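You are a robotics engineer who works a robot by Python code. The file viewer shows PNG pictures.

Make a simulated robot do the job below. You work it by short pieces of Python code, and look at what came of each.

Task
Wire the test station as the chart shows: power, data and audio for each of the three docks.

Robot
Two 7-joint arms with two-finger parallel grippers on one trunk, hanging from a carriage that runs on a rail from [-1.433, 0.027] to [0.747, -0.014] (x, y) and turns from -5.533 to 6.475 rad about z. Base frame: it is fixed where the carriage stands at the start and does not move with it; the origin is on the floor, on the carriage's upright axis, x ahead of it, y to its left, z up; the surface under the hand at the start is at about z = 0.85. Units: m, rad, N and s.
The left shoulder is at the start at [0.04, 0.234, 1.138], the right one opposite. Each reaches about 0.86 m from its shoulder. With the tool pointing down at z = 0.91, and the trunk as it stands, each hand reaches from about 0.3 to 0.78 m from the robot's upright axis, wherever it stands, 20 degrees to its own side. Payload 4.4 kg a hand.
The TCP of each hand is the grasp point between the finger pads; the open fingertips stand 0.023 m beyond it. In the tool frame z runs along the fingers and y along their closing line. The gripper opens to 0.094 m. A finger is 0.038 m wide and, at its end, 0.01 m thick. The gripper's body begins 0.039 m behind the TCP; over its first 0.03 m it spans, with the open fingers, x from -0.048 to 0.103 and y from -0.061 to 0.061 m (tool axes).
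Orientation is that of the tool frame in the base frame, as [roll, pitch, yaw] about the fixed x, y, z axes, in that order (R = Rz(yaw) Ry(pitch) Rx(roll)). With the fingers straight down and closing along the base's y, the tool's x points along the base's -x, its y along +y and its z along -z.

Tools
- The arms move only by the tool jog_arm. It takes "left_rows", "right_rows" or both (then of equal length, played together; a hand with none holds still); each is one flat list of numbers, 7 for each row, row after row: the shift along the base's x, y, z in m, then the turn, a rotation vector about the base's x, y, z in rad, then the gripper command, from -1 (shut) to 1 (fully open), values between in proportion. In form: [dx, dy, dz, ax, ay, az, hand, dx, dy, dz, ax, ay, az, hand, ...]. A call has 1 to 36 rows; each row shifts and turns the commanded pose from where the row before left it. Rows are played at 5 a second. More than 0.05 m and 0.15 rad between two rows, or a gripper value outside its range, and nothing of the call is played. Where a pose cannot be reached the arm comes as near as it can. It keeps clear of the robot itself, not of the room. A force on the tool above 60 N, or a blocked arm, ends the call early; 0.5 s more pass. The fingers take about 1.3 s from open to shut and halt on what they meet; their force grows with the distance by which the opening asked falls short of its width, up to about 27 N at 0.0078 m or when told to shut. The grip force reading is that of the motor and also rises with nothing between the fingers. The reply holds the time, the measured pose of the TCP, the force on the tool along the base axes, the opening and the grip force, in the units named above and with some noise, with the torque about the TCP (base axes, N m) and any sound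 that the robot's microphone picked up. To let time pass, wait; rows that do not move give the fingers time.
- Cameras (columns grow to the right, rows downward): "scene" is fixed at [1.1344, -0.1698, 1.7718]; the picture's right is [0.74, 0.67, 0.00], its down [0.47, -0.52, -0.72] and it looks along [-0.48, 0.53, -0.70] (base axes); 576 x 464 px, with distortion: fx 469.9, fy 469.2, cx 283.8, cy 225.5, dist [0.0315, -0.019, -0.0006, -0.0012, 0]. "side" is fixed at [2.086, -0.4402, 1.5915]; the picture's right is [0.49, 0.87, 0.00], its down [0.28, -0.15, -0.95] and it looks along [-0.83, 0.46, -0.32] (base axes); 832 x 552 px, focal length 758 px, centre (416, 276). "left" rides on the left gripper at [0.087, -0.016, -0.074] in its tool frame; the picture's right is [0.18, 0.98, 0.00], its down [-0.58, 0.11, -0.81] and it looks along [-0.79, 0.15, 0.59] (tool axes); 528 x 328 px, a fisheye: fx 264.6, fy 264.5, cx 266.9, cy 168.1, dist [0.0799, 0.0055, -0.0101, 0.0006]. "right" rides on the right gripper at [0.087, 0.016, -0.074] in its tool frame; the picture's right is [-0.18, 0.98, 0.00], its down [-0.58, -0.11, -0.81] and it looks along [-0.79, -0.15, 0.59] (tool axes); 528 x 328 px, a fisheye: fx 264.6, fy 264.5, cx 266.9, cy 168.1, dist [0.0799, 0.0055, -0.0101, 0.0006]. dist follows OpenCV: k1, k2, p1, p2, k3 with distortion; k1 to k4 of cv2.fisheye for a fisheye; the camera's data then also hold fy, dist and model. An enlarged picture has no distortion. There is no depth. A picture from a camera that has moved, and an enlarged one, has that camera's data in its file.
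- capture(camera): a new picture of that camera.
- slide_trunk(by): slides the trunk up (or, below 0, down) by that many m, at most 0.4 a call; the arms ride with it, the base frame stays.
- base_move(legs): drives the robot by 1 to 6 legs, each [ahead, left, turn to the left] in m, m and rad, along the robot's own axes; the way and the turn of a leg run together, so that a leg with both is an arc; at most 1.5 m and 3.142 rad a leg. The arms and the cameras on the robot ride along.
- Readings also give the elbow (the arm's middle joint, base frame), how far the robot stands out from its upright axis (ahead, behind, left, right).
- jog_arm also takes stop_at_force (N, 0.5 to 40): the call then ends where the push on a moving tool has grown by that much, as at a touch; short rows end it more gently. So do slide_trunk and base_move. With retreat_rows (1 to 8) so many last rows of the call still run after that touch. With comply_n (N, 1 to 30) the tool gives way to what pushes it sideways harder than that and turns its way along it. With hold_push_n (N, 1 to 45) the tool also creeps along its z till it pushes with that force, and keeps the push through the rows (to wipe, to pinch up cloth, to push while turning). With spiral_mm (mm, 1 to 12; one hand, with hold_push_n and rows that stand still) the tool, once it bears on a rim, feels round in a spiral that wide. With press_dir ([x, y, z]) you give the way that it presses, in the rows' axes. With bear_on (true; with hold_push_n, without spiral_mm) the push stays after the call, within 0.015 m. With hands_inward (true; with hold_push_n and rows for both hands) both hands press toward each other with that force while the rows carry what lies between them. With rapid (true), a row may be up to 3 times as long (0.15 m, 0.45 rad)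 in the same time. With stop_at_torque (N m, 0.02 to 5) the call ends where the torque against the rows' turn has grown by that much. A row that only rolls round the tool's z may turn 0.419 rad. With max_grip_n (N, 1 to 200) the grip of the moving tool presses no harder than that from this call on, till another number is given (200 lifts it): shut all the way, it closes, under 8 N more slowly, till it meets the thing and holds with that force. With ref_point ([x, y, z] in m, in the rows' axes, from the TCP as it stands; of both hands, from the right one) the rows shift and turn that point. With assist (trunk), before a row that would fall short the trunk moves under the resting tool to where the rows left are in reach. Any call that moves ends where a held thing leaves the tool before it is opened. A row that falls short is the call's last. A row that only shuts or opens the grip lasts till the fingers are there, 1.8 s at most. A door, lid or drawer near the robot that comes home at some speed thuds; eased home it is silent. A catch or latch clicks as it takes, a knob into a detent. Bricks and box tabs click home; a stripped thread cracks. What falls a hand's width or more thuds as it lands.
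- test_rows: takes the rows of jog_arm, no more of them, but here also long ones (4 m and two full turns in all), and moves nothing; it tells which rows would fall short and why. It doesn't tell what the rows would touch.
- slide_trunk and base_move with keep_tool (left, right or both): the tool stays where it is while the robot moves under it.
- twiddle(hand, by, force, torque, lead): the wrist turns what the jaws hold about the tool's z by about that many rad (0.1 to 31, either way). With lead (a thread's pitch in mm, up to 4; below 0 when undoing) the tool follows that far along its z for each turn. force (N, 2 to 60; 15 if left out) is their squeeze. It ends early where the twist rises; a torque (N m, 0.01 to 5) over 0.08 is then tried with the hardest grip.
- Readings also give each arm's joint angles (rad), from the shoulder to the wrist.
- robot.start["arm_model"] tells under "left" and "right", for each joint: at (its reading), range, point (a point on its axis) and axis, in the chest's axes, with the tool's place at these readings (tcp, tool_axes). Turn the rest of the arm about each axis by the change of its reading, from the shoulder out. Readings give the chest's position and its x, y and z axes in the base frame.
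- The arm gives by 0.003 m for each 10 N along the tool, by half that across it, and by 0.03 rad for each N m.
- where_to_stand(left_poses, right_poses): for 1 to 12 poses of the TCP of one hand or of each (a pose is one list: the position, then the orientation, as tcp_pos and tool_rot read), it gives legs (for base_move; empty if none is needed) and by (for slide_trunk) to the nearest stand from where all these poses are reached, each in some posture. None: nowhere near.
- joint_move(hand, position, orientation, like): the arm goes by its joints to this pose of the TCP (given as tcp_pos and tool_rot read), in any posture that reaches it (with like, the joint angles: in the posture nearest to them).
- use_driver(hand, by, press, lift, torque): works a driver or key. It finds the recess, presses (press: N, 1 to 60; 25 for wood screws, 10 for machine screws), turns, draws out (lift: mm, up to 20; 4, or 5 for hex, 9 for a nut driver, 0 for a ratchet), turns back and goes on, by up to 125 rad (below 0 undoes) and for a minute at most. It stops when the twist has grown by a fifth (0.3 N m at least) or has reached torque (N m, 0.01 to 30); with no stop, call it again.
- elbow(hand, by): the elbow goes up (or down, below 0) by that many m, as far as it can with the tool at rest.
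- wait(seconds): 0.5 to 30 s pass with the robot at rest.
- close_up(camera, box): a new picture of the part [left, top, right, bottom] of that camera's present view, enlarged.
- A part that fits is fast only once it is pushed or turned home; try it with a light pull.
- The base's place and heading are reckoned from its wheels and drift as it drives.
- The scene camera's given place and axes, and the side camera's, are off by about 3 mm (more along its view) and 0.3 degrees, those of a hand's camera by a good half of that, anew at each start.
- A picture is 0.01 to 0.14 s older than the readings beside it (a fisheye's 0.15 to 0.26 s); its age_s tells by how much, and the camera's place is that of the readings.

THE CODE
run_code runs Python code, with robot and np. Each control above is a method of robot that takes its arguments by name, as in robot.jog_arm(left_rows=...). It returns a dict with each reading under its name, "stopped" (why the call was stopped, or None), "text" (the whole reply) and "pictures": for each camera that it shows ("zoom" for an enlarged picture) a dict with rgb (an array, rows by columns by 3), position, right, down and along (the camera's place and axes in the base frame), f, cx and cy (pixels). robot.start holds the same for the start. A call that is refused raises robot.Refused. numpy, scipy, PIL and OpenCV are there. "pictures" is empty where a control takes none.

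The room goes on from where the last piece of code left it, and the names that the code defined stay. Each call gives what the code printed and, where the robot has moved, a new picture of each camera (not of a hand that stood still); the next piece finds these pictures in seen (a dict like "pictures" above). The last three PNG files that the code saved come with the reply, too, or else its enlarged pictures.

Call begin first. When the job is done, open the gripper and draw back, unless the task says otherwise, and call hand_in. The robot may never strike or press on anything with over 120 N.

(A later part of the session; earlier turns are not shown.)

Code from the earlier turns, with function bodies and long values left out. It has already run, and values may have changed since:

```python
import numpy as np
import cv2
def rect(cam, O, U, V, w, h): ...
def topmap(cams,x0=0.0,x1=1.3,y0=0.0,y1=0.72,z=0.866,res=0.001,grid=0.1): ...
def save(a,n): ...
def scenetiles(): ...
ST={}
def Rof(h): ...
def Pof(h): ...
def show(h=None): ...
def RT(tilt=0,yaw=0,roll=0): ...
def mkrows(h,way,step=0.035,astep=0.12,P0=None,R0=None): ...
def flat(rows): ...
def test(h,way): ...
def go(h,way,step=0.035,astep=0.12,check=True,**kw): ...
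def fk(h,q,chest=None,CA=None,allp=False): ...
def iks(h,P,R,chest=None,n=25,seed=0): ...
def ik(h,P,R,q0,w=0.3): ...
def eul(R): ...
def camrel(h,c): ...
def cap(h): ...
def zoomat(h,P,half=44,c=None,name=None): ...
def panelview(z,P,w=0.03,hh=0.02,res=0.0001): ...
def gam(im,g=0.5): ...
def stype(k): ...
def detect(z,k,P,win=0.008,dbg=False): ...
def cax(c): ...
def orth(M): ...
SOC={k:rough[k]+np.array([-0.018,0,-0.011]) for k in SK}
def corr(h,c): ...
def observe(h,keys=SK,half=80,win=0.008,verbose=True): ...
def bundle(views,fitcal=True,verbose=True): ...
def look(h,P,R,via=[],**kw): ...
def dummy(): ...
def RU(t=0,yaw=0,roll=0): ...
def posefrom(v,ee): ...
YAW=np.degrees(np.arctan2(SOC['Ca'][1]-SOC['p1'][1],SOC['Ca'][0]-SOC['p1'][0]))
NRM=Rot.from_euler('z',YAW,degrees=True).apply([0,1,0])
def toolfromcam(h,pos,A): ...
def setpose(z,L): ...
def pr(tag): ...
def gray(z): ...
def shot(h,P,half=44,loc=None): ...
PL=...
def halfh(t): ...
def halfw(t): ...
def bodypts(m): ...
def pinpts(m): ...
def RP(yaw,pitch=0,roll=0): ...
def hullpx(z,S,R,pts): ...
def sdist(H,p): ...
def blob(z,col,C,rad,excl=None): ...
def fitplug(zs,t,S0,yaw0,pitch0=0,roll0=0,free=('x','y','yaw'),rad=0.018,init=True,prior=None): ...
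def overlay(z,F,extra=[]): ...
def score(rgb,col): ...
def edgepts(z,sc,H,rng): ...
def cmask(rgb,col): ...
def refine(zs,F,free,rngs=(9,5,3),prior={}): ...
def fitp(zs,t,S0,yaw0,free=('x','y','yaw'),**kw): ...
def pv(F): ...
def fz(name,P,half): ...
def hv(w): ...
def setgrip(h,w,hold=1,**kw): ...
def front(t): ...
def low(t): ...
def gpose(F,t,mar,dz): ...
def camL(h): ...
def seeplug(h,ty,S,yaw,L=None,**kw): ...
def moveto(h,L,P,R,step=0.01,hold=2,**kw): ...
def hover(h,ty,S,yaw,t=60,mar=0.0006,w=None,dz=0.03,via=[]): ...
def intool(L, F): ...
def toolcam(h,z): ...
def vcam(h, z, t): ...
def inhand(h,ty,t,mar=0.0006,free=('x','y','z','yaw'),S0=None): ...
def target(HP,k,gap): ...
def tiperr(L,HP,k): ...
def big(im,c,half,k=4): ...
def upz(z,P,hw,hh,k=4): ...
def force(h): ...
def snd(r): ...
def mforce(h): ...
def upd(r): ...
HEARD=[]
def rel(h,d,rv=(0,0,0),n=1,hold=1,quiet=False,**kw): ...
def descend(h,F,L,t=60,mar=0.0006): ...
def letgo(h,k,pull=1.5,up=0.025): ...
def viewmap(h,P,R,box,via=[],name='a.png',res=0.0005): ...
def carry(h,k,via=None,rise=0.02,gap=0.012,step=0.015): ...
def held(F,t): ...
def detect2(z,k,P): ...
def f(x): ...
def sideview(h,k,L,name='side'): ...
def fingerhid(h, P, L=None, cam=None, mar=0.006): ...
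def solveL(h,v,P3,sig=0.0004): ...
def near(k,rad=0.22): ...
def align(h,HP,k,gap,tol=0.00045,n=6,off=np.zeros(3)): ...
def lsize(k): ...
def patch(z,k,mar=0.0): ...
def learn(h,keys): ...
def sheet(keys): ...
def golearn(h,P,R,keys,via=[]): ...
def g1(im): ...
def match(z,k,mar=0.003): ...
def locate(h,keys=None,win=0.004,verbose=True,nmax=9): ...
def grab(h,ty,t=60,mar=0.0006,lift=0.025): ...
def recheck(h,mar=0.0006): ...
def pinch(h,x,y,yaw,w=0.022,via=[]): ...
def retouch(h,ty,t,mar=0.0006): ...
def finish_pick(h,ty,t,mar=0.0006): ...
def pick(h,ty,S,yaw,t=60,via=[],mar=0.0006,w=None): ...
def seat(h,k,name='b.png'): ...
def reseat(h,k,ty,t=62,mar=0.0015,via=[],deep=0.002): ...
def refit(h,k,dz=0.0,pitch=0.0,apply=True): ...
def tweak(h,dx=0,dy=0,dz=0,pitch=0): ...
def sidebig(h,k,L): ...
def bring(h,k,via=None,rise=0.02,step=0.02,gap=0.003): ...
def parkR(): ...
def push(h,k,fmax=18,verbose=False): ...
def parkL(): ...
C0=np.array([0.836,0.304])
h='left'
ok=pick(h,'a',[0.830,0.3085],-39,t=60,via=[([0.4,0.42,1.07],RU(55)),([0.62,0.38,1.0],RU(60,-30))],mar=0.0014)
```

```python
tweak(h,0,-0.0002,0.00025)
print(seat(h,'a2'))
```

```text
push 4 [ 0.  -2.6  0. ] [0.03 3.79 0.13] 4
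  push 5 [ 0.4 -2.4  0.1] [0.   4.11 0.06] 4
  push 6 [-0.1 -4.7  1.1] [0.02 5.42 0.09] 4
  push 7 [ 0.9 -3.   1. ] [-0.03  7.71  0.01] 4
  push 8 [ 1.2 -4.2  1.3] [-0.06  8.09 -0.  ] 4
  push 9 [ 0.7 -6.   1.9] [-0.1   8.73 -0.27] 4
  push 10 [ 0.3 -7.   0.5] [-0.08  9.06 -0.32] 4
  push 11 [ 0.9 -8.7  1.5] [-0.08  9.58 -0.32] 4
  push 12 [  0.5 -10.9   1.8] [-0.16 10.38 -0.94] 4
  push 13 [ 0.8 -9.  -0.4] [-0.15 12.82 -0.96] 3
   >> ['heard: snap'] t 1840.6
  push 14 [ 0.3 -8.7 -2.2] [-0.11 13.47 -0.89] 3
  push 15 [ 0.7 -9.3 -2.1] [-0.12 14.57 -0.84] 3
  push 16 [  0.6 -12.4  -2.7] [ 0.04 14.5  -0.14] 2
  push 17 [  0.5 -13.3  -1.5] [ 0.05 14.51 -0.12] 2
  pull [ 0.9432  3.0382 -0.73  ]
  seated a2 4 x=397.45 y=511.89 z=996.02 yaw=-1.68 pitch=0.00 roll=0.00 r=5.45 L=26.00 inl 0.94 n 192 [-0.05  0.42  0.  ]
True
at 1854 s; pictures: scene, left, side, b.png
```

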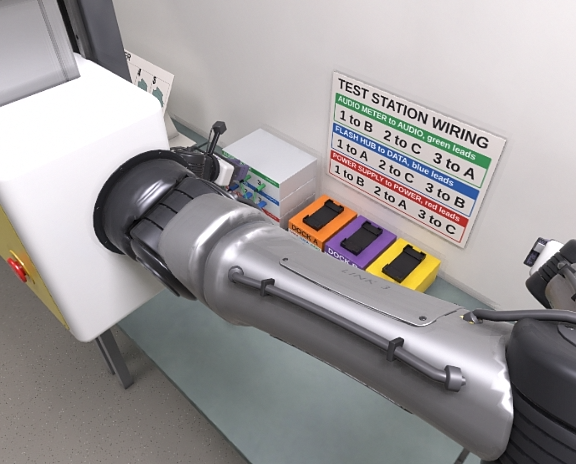

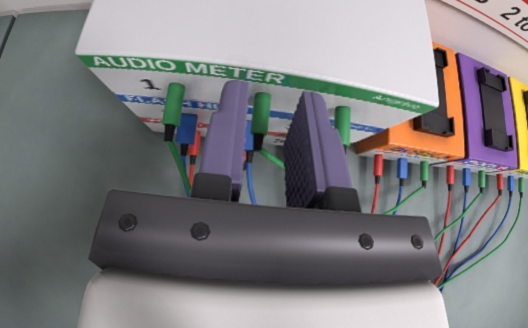

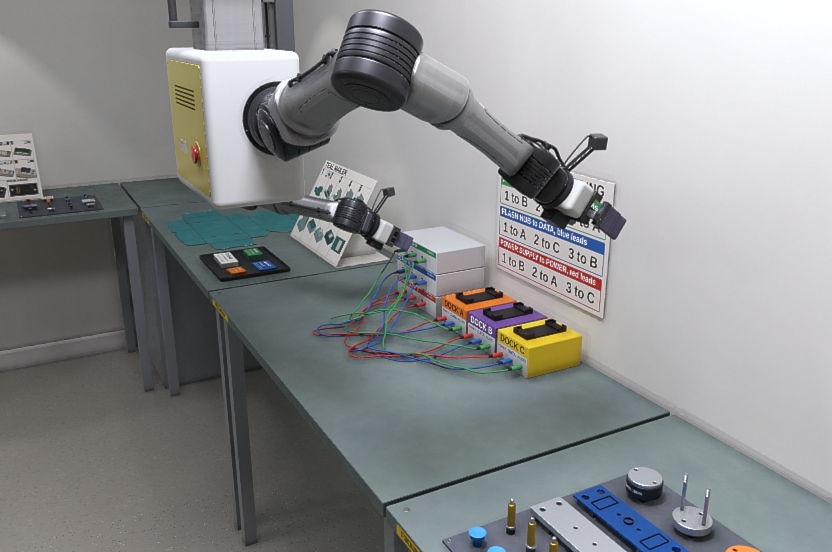

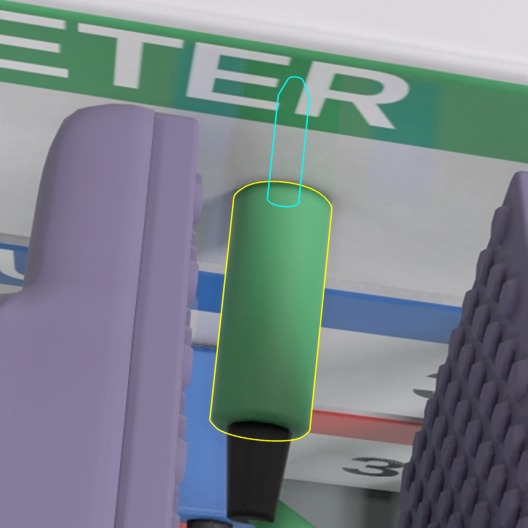

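```python
go('left',[(Pof('left')+[0,-0.035,0.035],None),([0.22,0.38,1.10],RU(45))]);setgrip('left',0.094,hold=1);upd(robot.wait(seconds=3))
def pty(k):
    if k[0] in 'pda': return {'p':'p','d':'A','a':'a'}[k[0]]
    return {'p':'p','d':'C','a':'a'}[k[1]]
tiles=[]
rows=[['a1','a2','a3','Aa','Ba','Ca'],['d1','d2','d3','Ad','Bd','Cd'],['p1','p2','p3','Ap','Bp','Cp']]
for row in rows:
    tl=[]
    for k in row:
        zz=upz(fz('side',SOC[k]-NRM*0.012,69),SOC[k]-NRM*0.012,44,40,6)
        im=np.ascontiguousarray(zz['rgb']).copy()
        H=hullpx(zz,SOC[k],RP(YAW),bodypts(PL[pty(k)]));cv2.polylines(im,[np.round(H*16).astype(np.int32)],True,(255,255,0),1,cv2.LINE_AA,4)
        cv2.putText(im,k,(5,25),0,0.9,(255,255,255),2);tl.append(im)
    tiles.append(tl)
print(tiles[0][0].shape)
save(np.vstack([np.hstack(t[:3]) for t in tiles]),'a.png');save(np.vstack([np.hstack(t[3:]) for t in tiles]),'b.png')
save(fz('side',np.array([0.60,0.40,0.93]),125)['rgb'],'c.png')
```

```text
(480, 528, 3)
at 1861 s; pictures: scene, left, side, a.png, b.png, c.png
```

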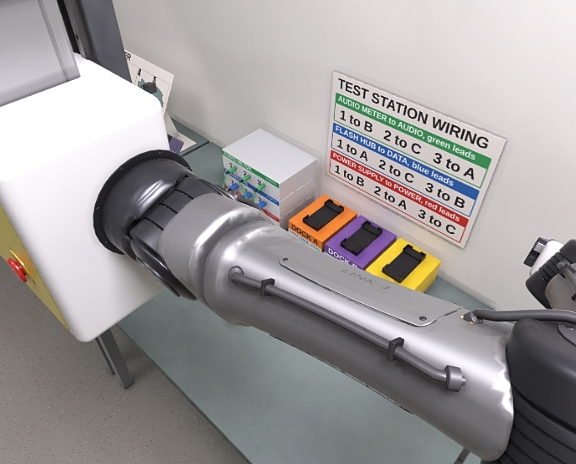

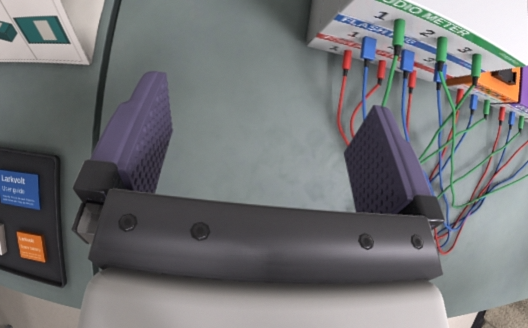

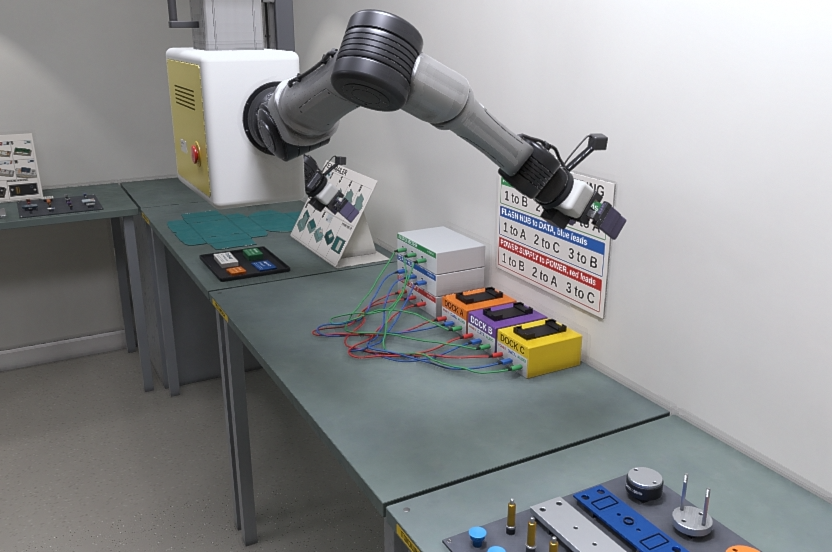

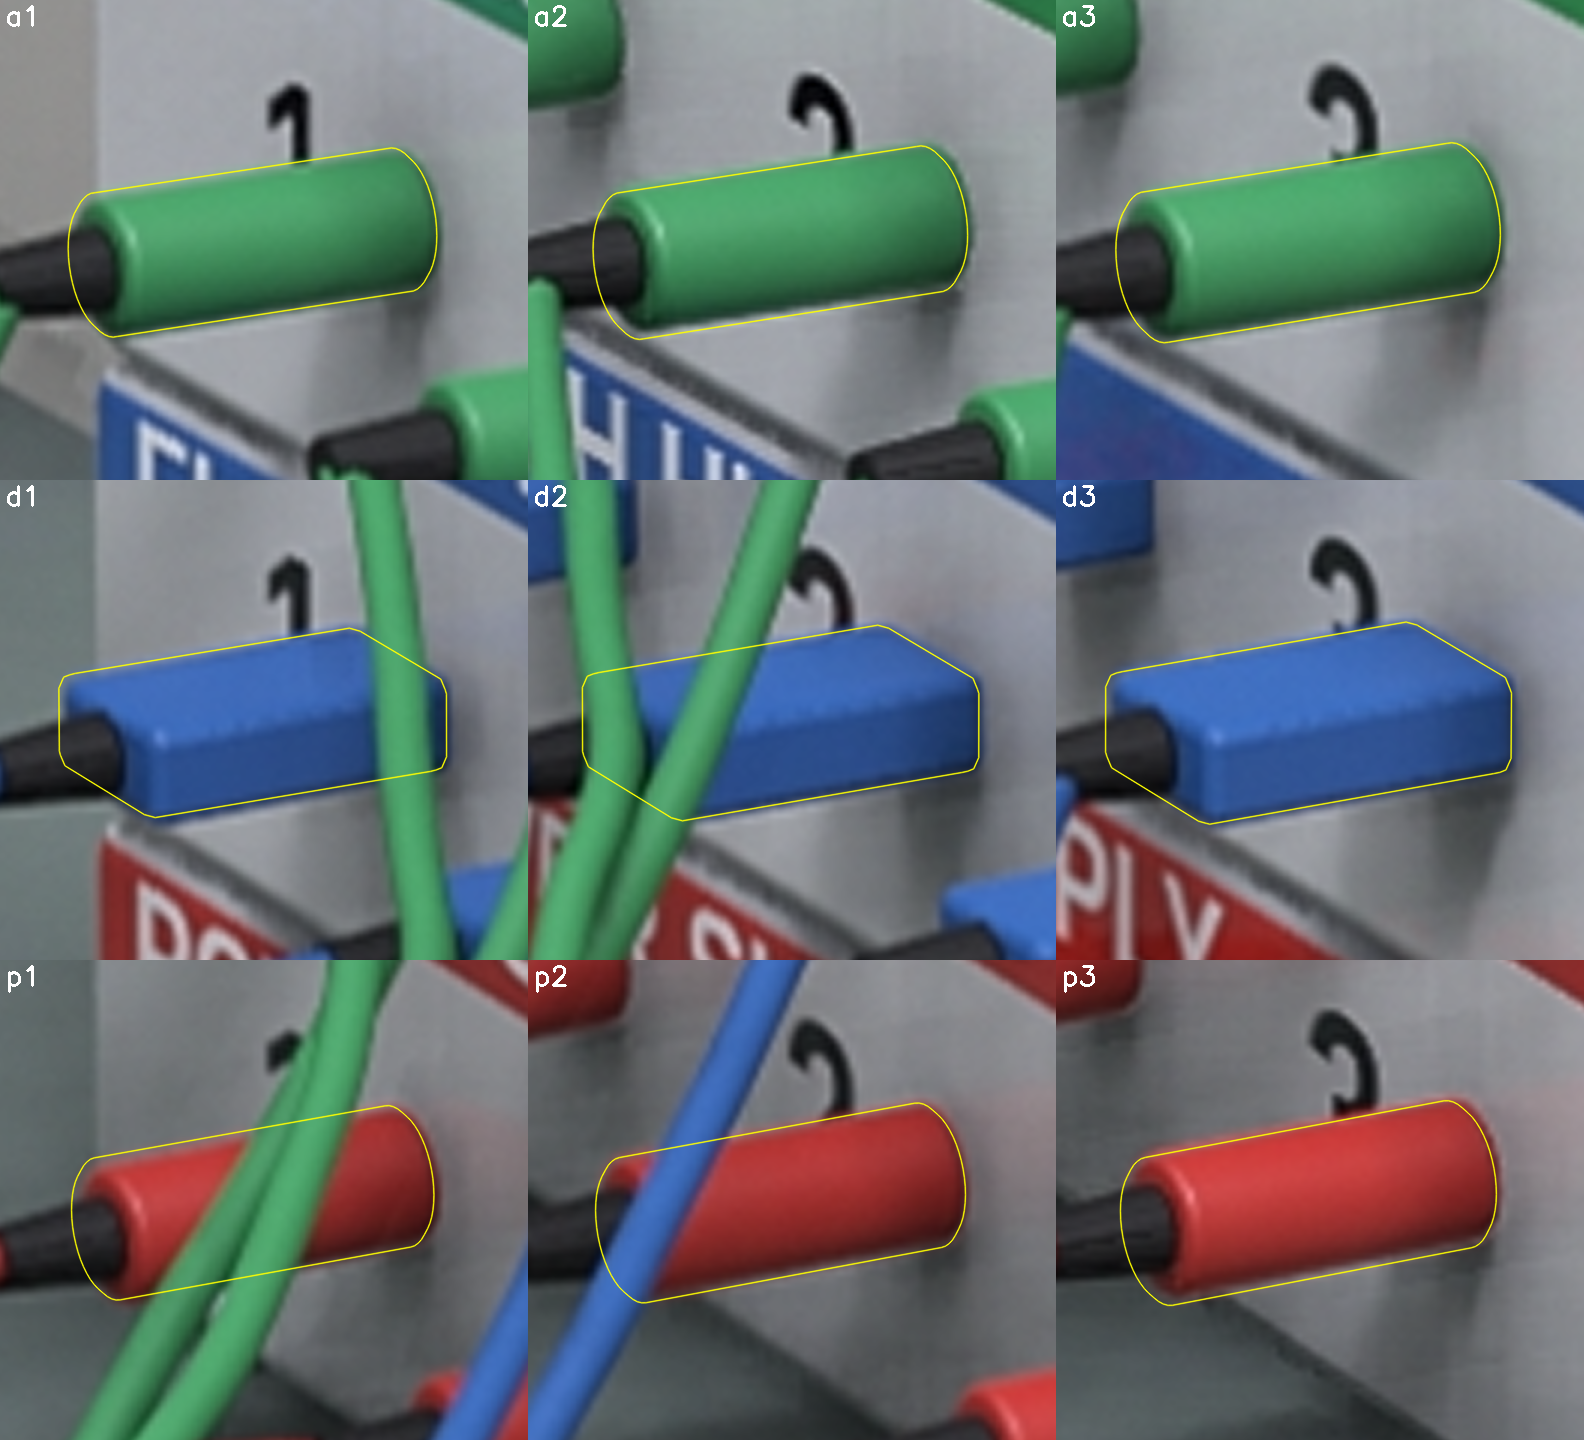

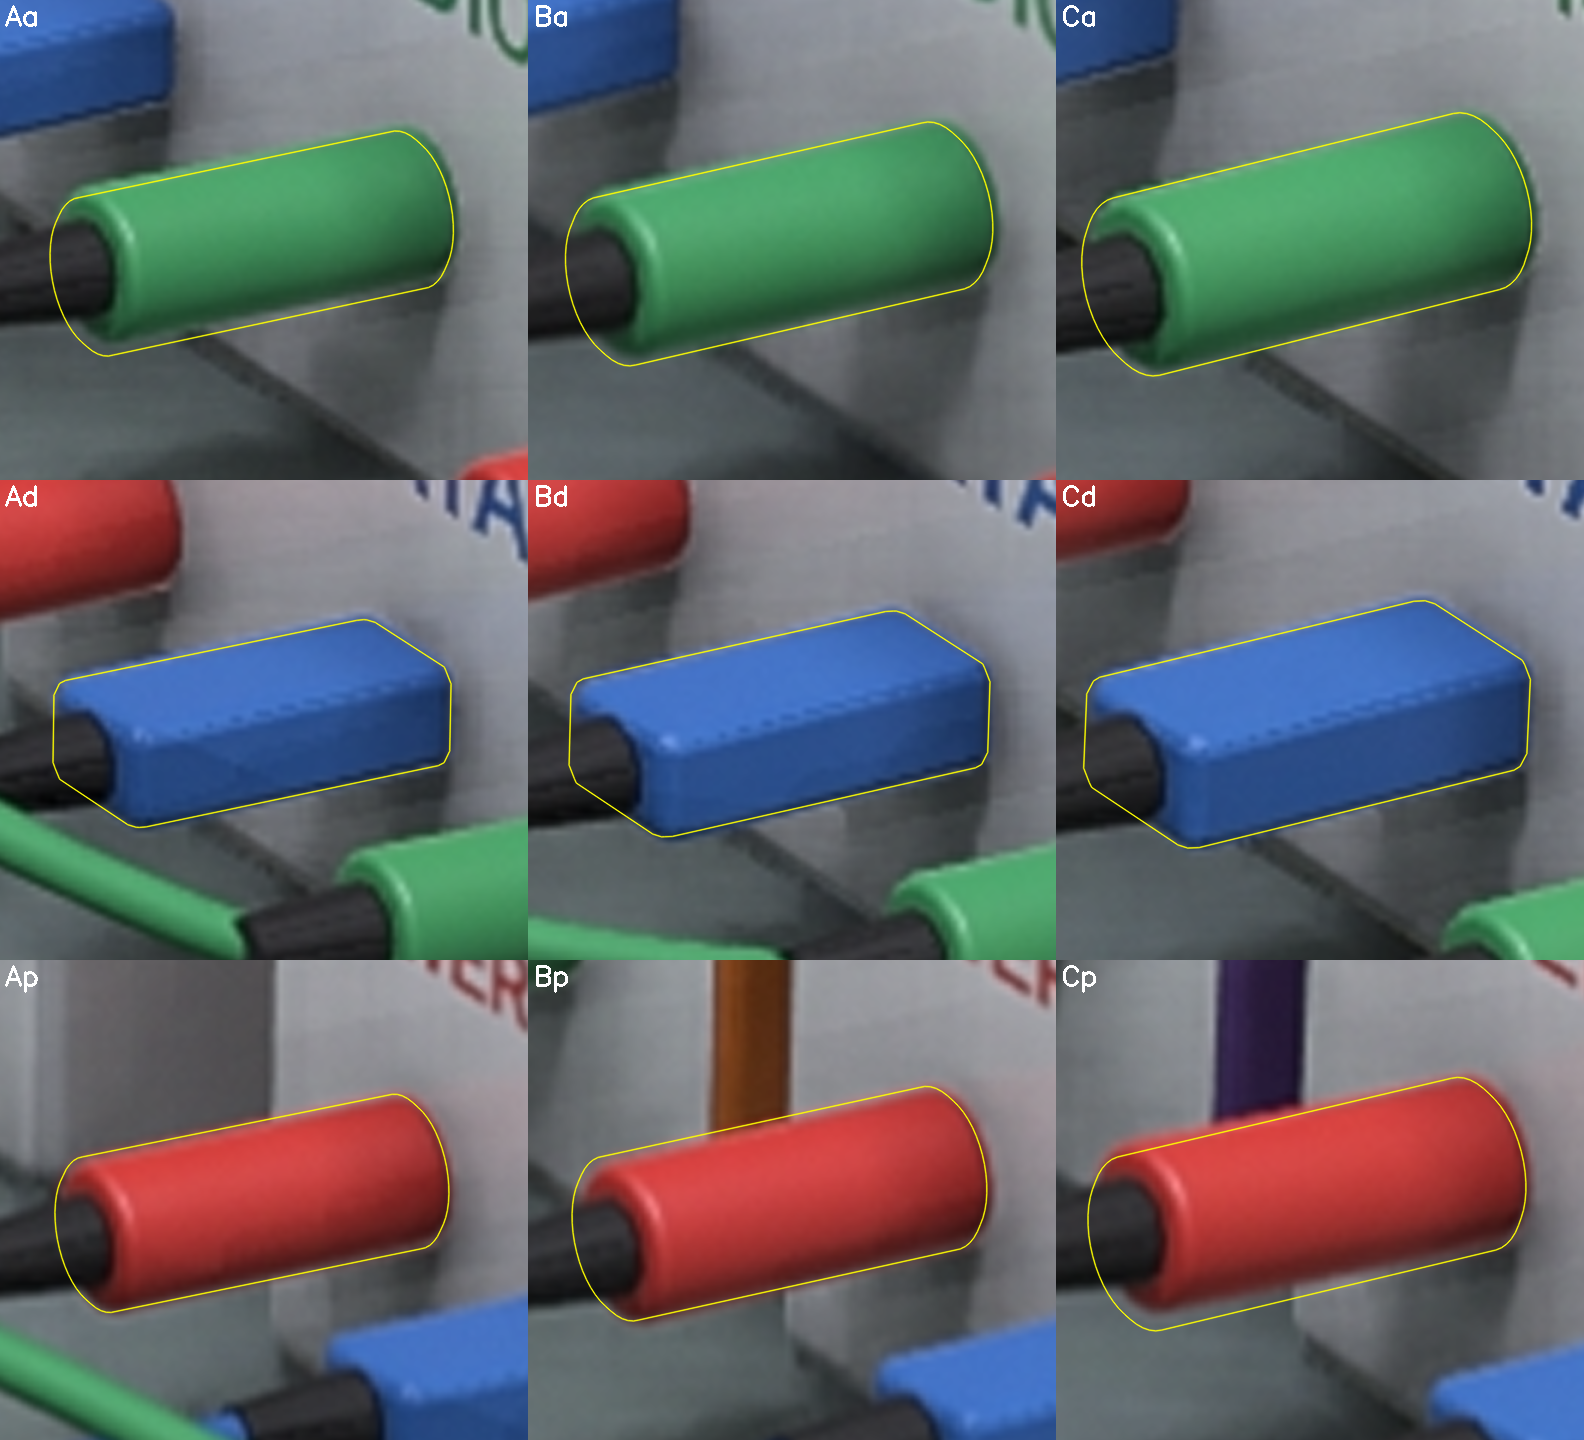

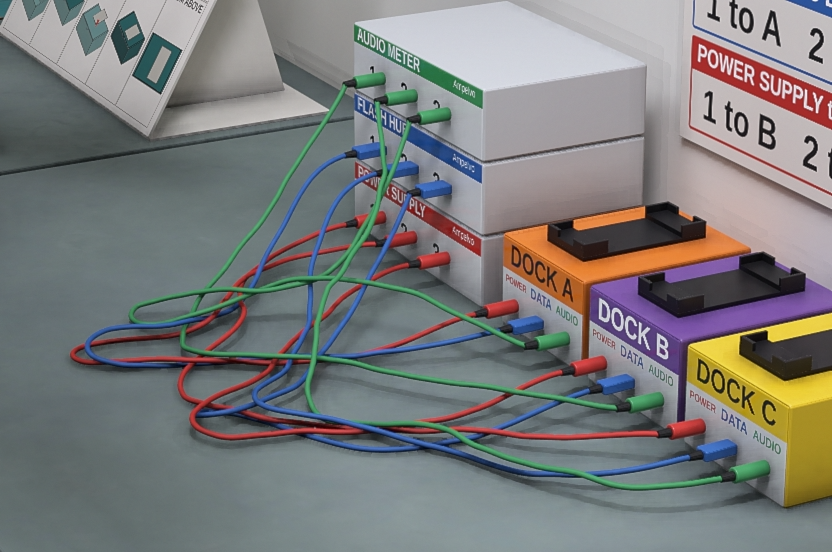

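```python
h='left'
go(h,[([0.40,0.41,1.09],RU(42))]);upd(robot.wait(seconds=0.8))
z=shot(h,[0.42,0.38,0.88],130);save(cv2.resize(z['rgb'],None,fx=2,fy=2,interpolation=cv2.INTER_CUBIC),'a.png')
go(h,[([0.58,0.38,1.07],RU(35,-5))]);upd(robot.wait(seconds=0.8))
z=shot(h,[0.60,0.36,0.86],150);save(cv2.resize(z['rgb'],None,fx=2,fy=2,interpolation=cv2.INTER_CUBIC),'b.png')
go(h,[([0.40,0.41,1.09],RU(42)),([0.22,0.38,1.10],RU(45))])
h='right'
go(h,[([1.05,0.42,1.1],RU(55)),([0.86,0.45,1.0],RU(60)),([0.815,0.465,0.945],RU(60))]);upd(robot.wait(seconds=0.8))
L=locate(h);ims=[]
for k in ['Cp','Cd','Ba']:
    z=shot(h,SOC[k]-NRM*0.01,44,L);F=fitp([z],pty(k),SOC[k],YAW,free=('x','y','yaw'),init=False);print(k,pv(F),np.round((F['S']-SOC[k])*1000,2));ims.append(overlay(z,F))
save(np.hstack(ims),'c.png')
```

```text
loc right ['Ct0', 'Ct1', 'Cw0', 'Cw1', 'Bt0', 'At2', 'At1'] of 8 res 0.28 e [ 0.   0.3 -0.7 -1.7  0.1 -0.5]
Cp x=809.00 y=504.08 z=872.66 yaw=-1.50 pitch=0.00 roll=0.00 r=5.50 L=26.00 inl 0.86 n 181 [0.11 0.35 0.  ]
Cd x=845.53 y=503.33 z=872.64 yaw=-1.35 pitch=0.00 roll=0.00 L=26.00 w=11.90 h=7.60 inl 0.86 n 187 [-0.14  0.26  0.  ]
Ba x=758.09 y=505.02 z=872.65 yaw=-1.59 pitch=0.00 roll=0.00 r=5.45 L=26.00 inl 0.90 n 165 [-0.06  0.41  0.  ]
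at 1873 s; pictures: scene, right, left, side, a.png, b.png, c.png
```

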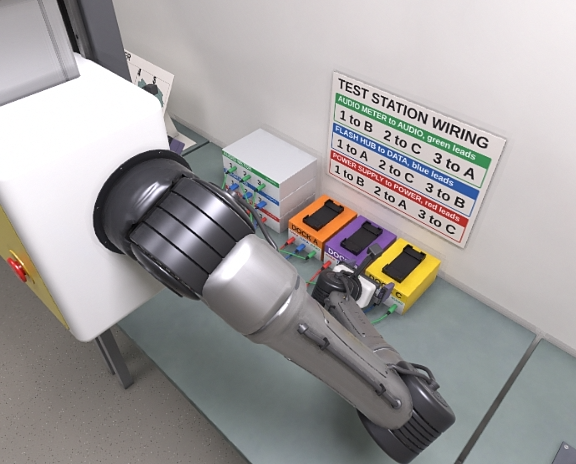

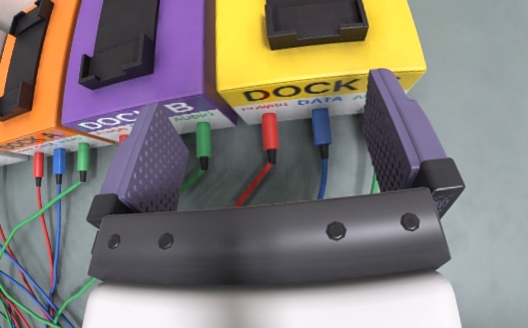

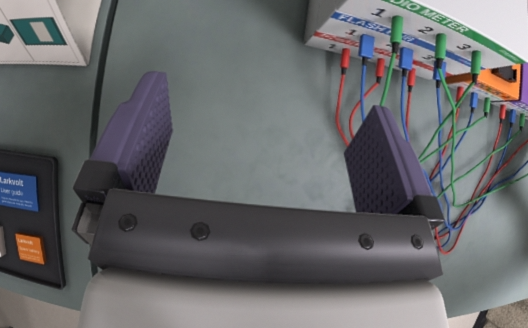

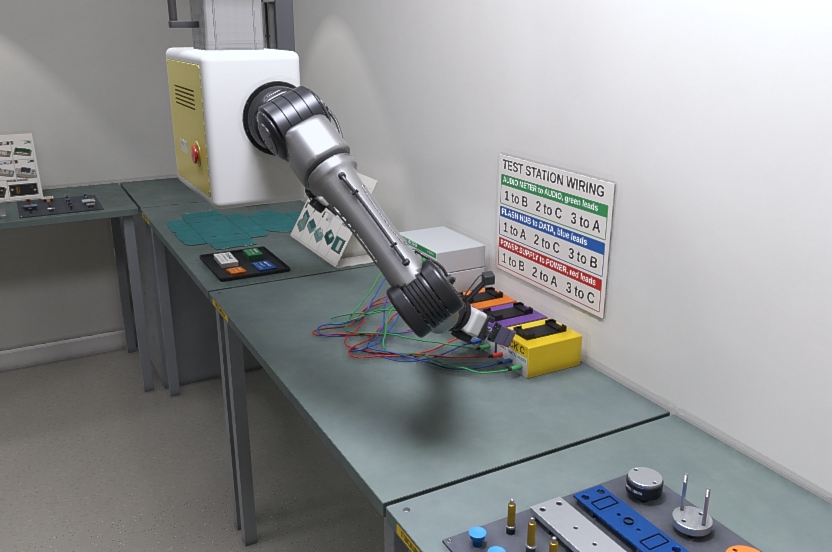

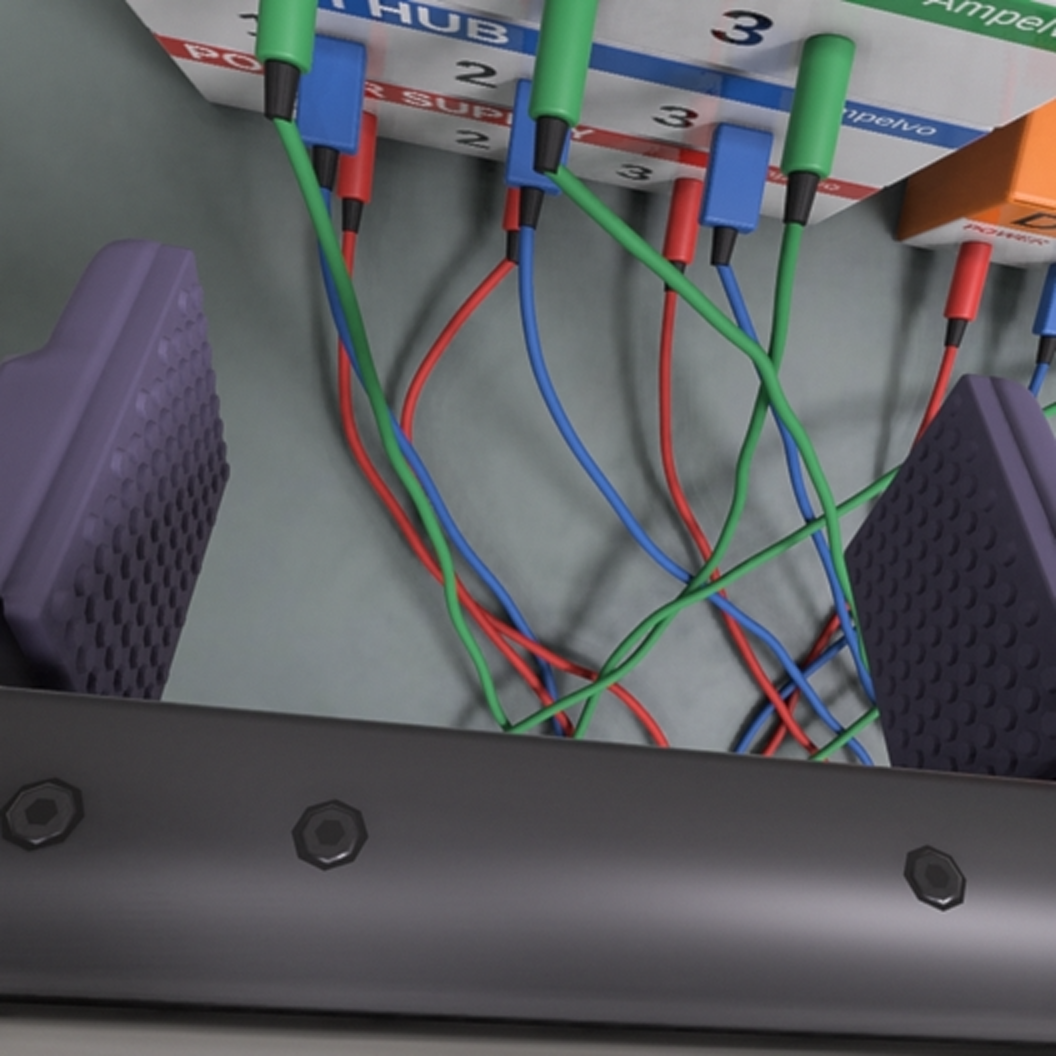

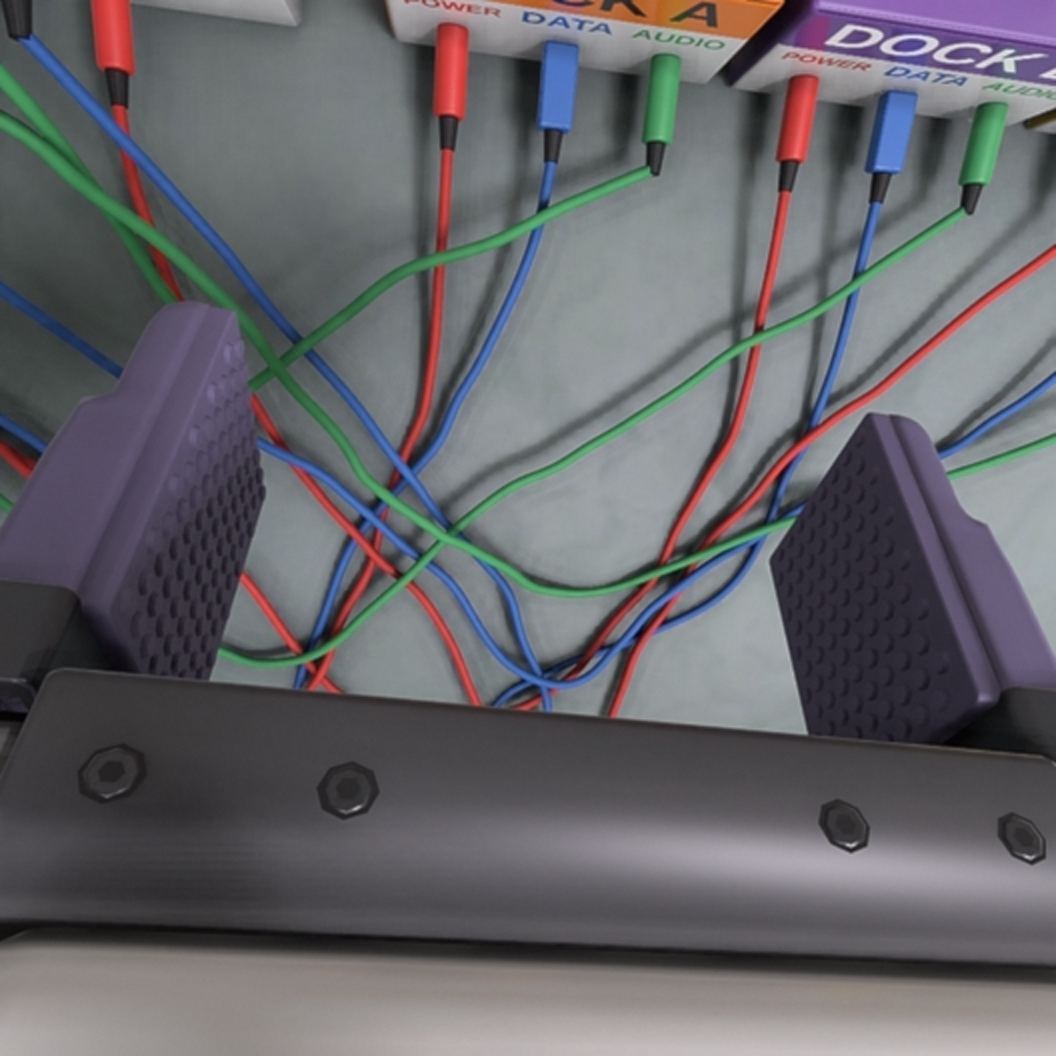

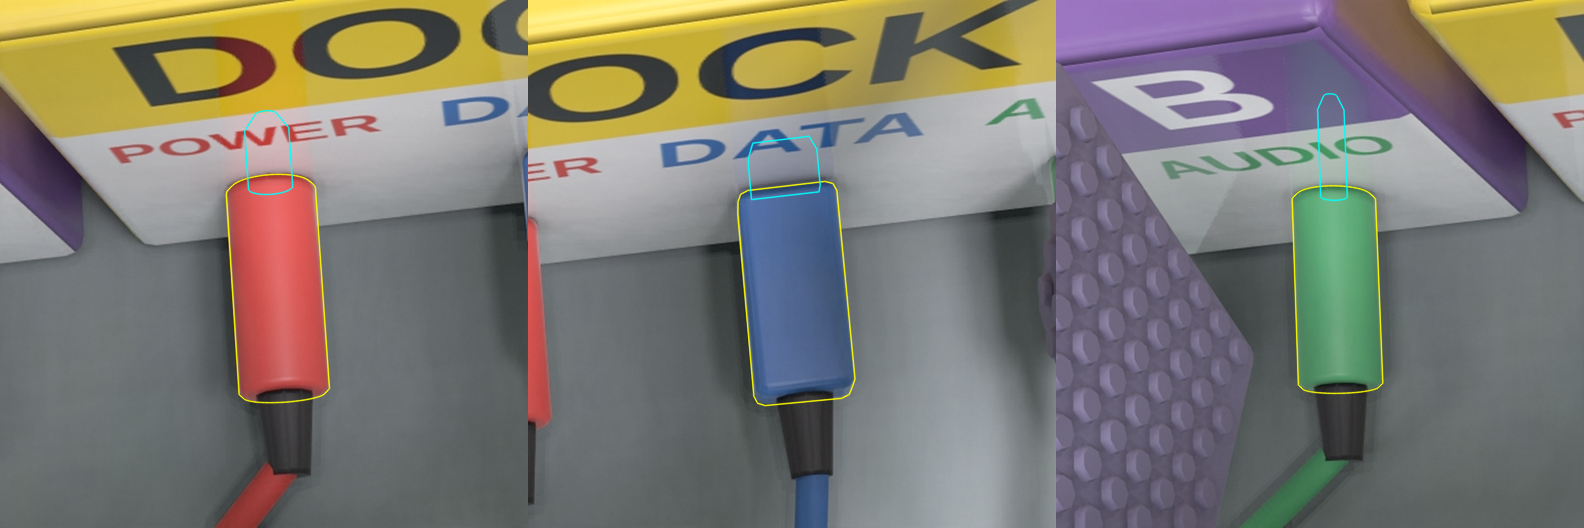

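```python
go('right',[([0.86,0.43,1.02],RU(60)),([1.05,0.42,1.1],RU(55)),([1.15,0.38,1.22],RU(55))])
go('left',[([0.17,0.36,1.12],RU(45))])
upd(robot.wait(seconds=5));print(ST['left_width'],ST['right_width'],force('left'),force('right'),HEARD)
save(fz('side',np.array([0.62,0.45,0.95]),130)['rgb'],'a.png')
```

```text
0.0941 0.0941 [-0.2962 -0.2056 -0.7   ] [-0.1943 -0.3037  0.3   ] ['heard: snap', 'heard: snap', 'heard: snap', 'heard: snap', 'heard: snap', 'heard: snap', 'heard: snap', 'heard: snap', 'heard: snap', 'heard: snap', 'heard: snap', 'heard: snap', 'heard: snap', 'heard: snap', 'heard: snap', 'heard: snap', 'heard: snap']
at 1882 s; pictures: scene, right, left, side, a.png
```

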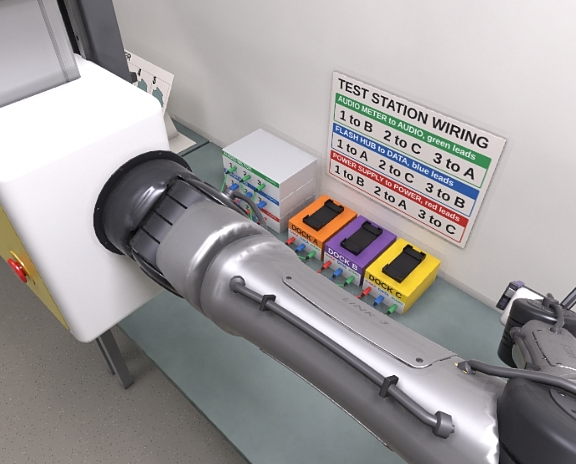

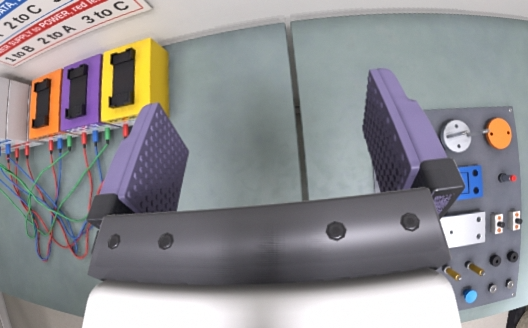

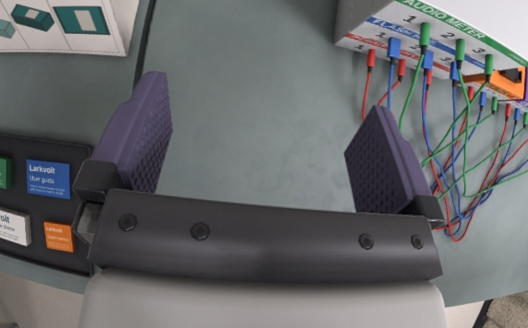

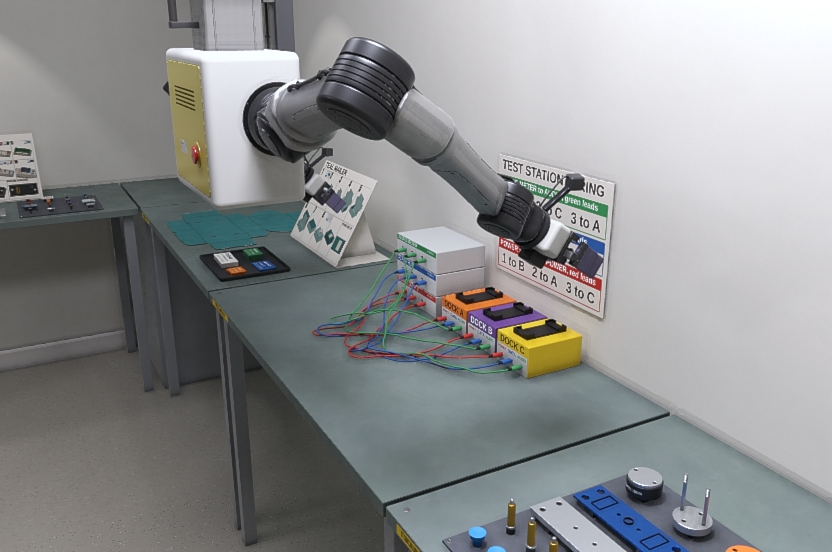

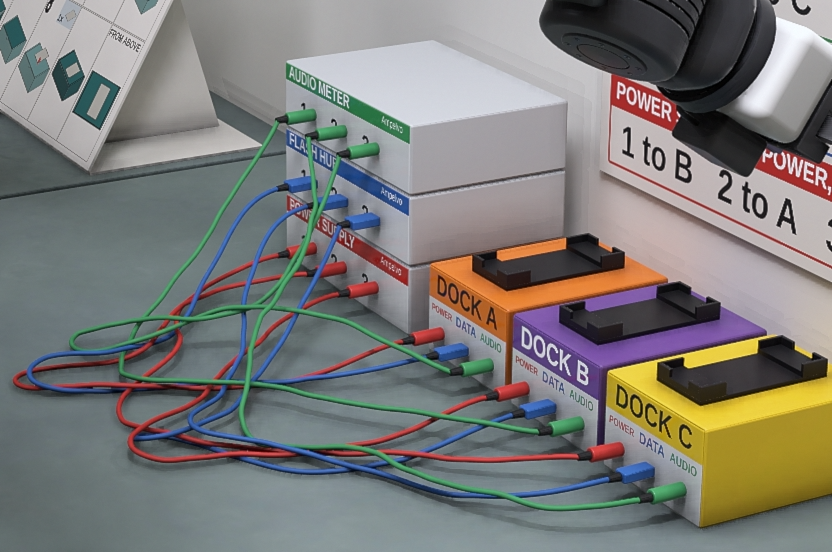

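Request:
hand_in()

```text
Handed in.
```

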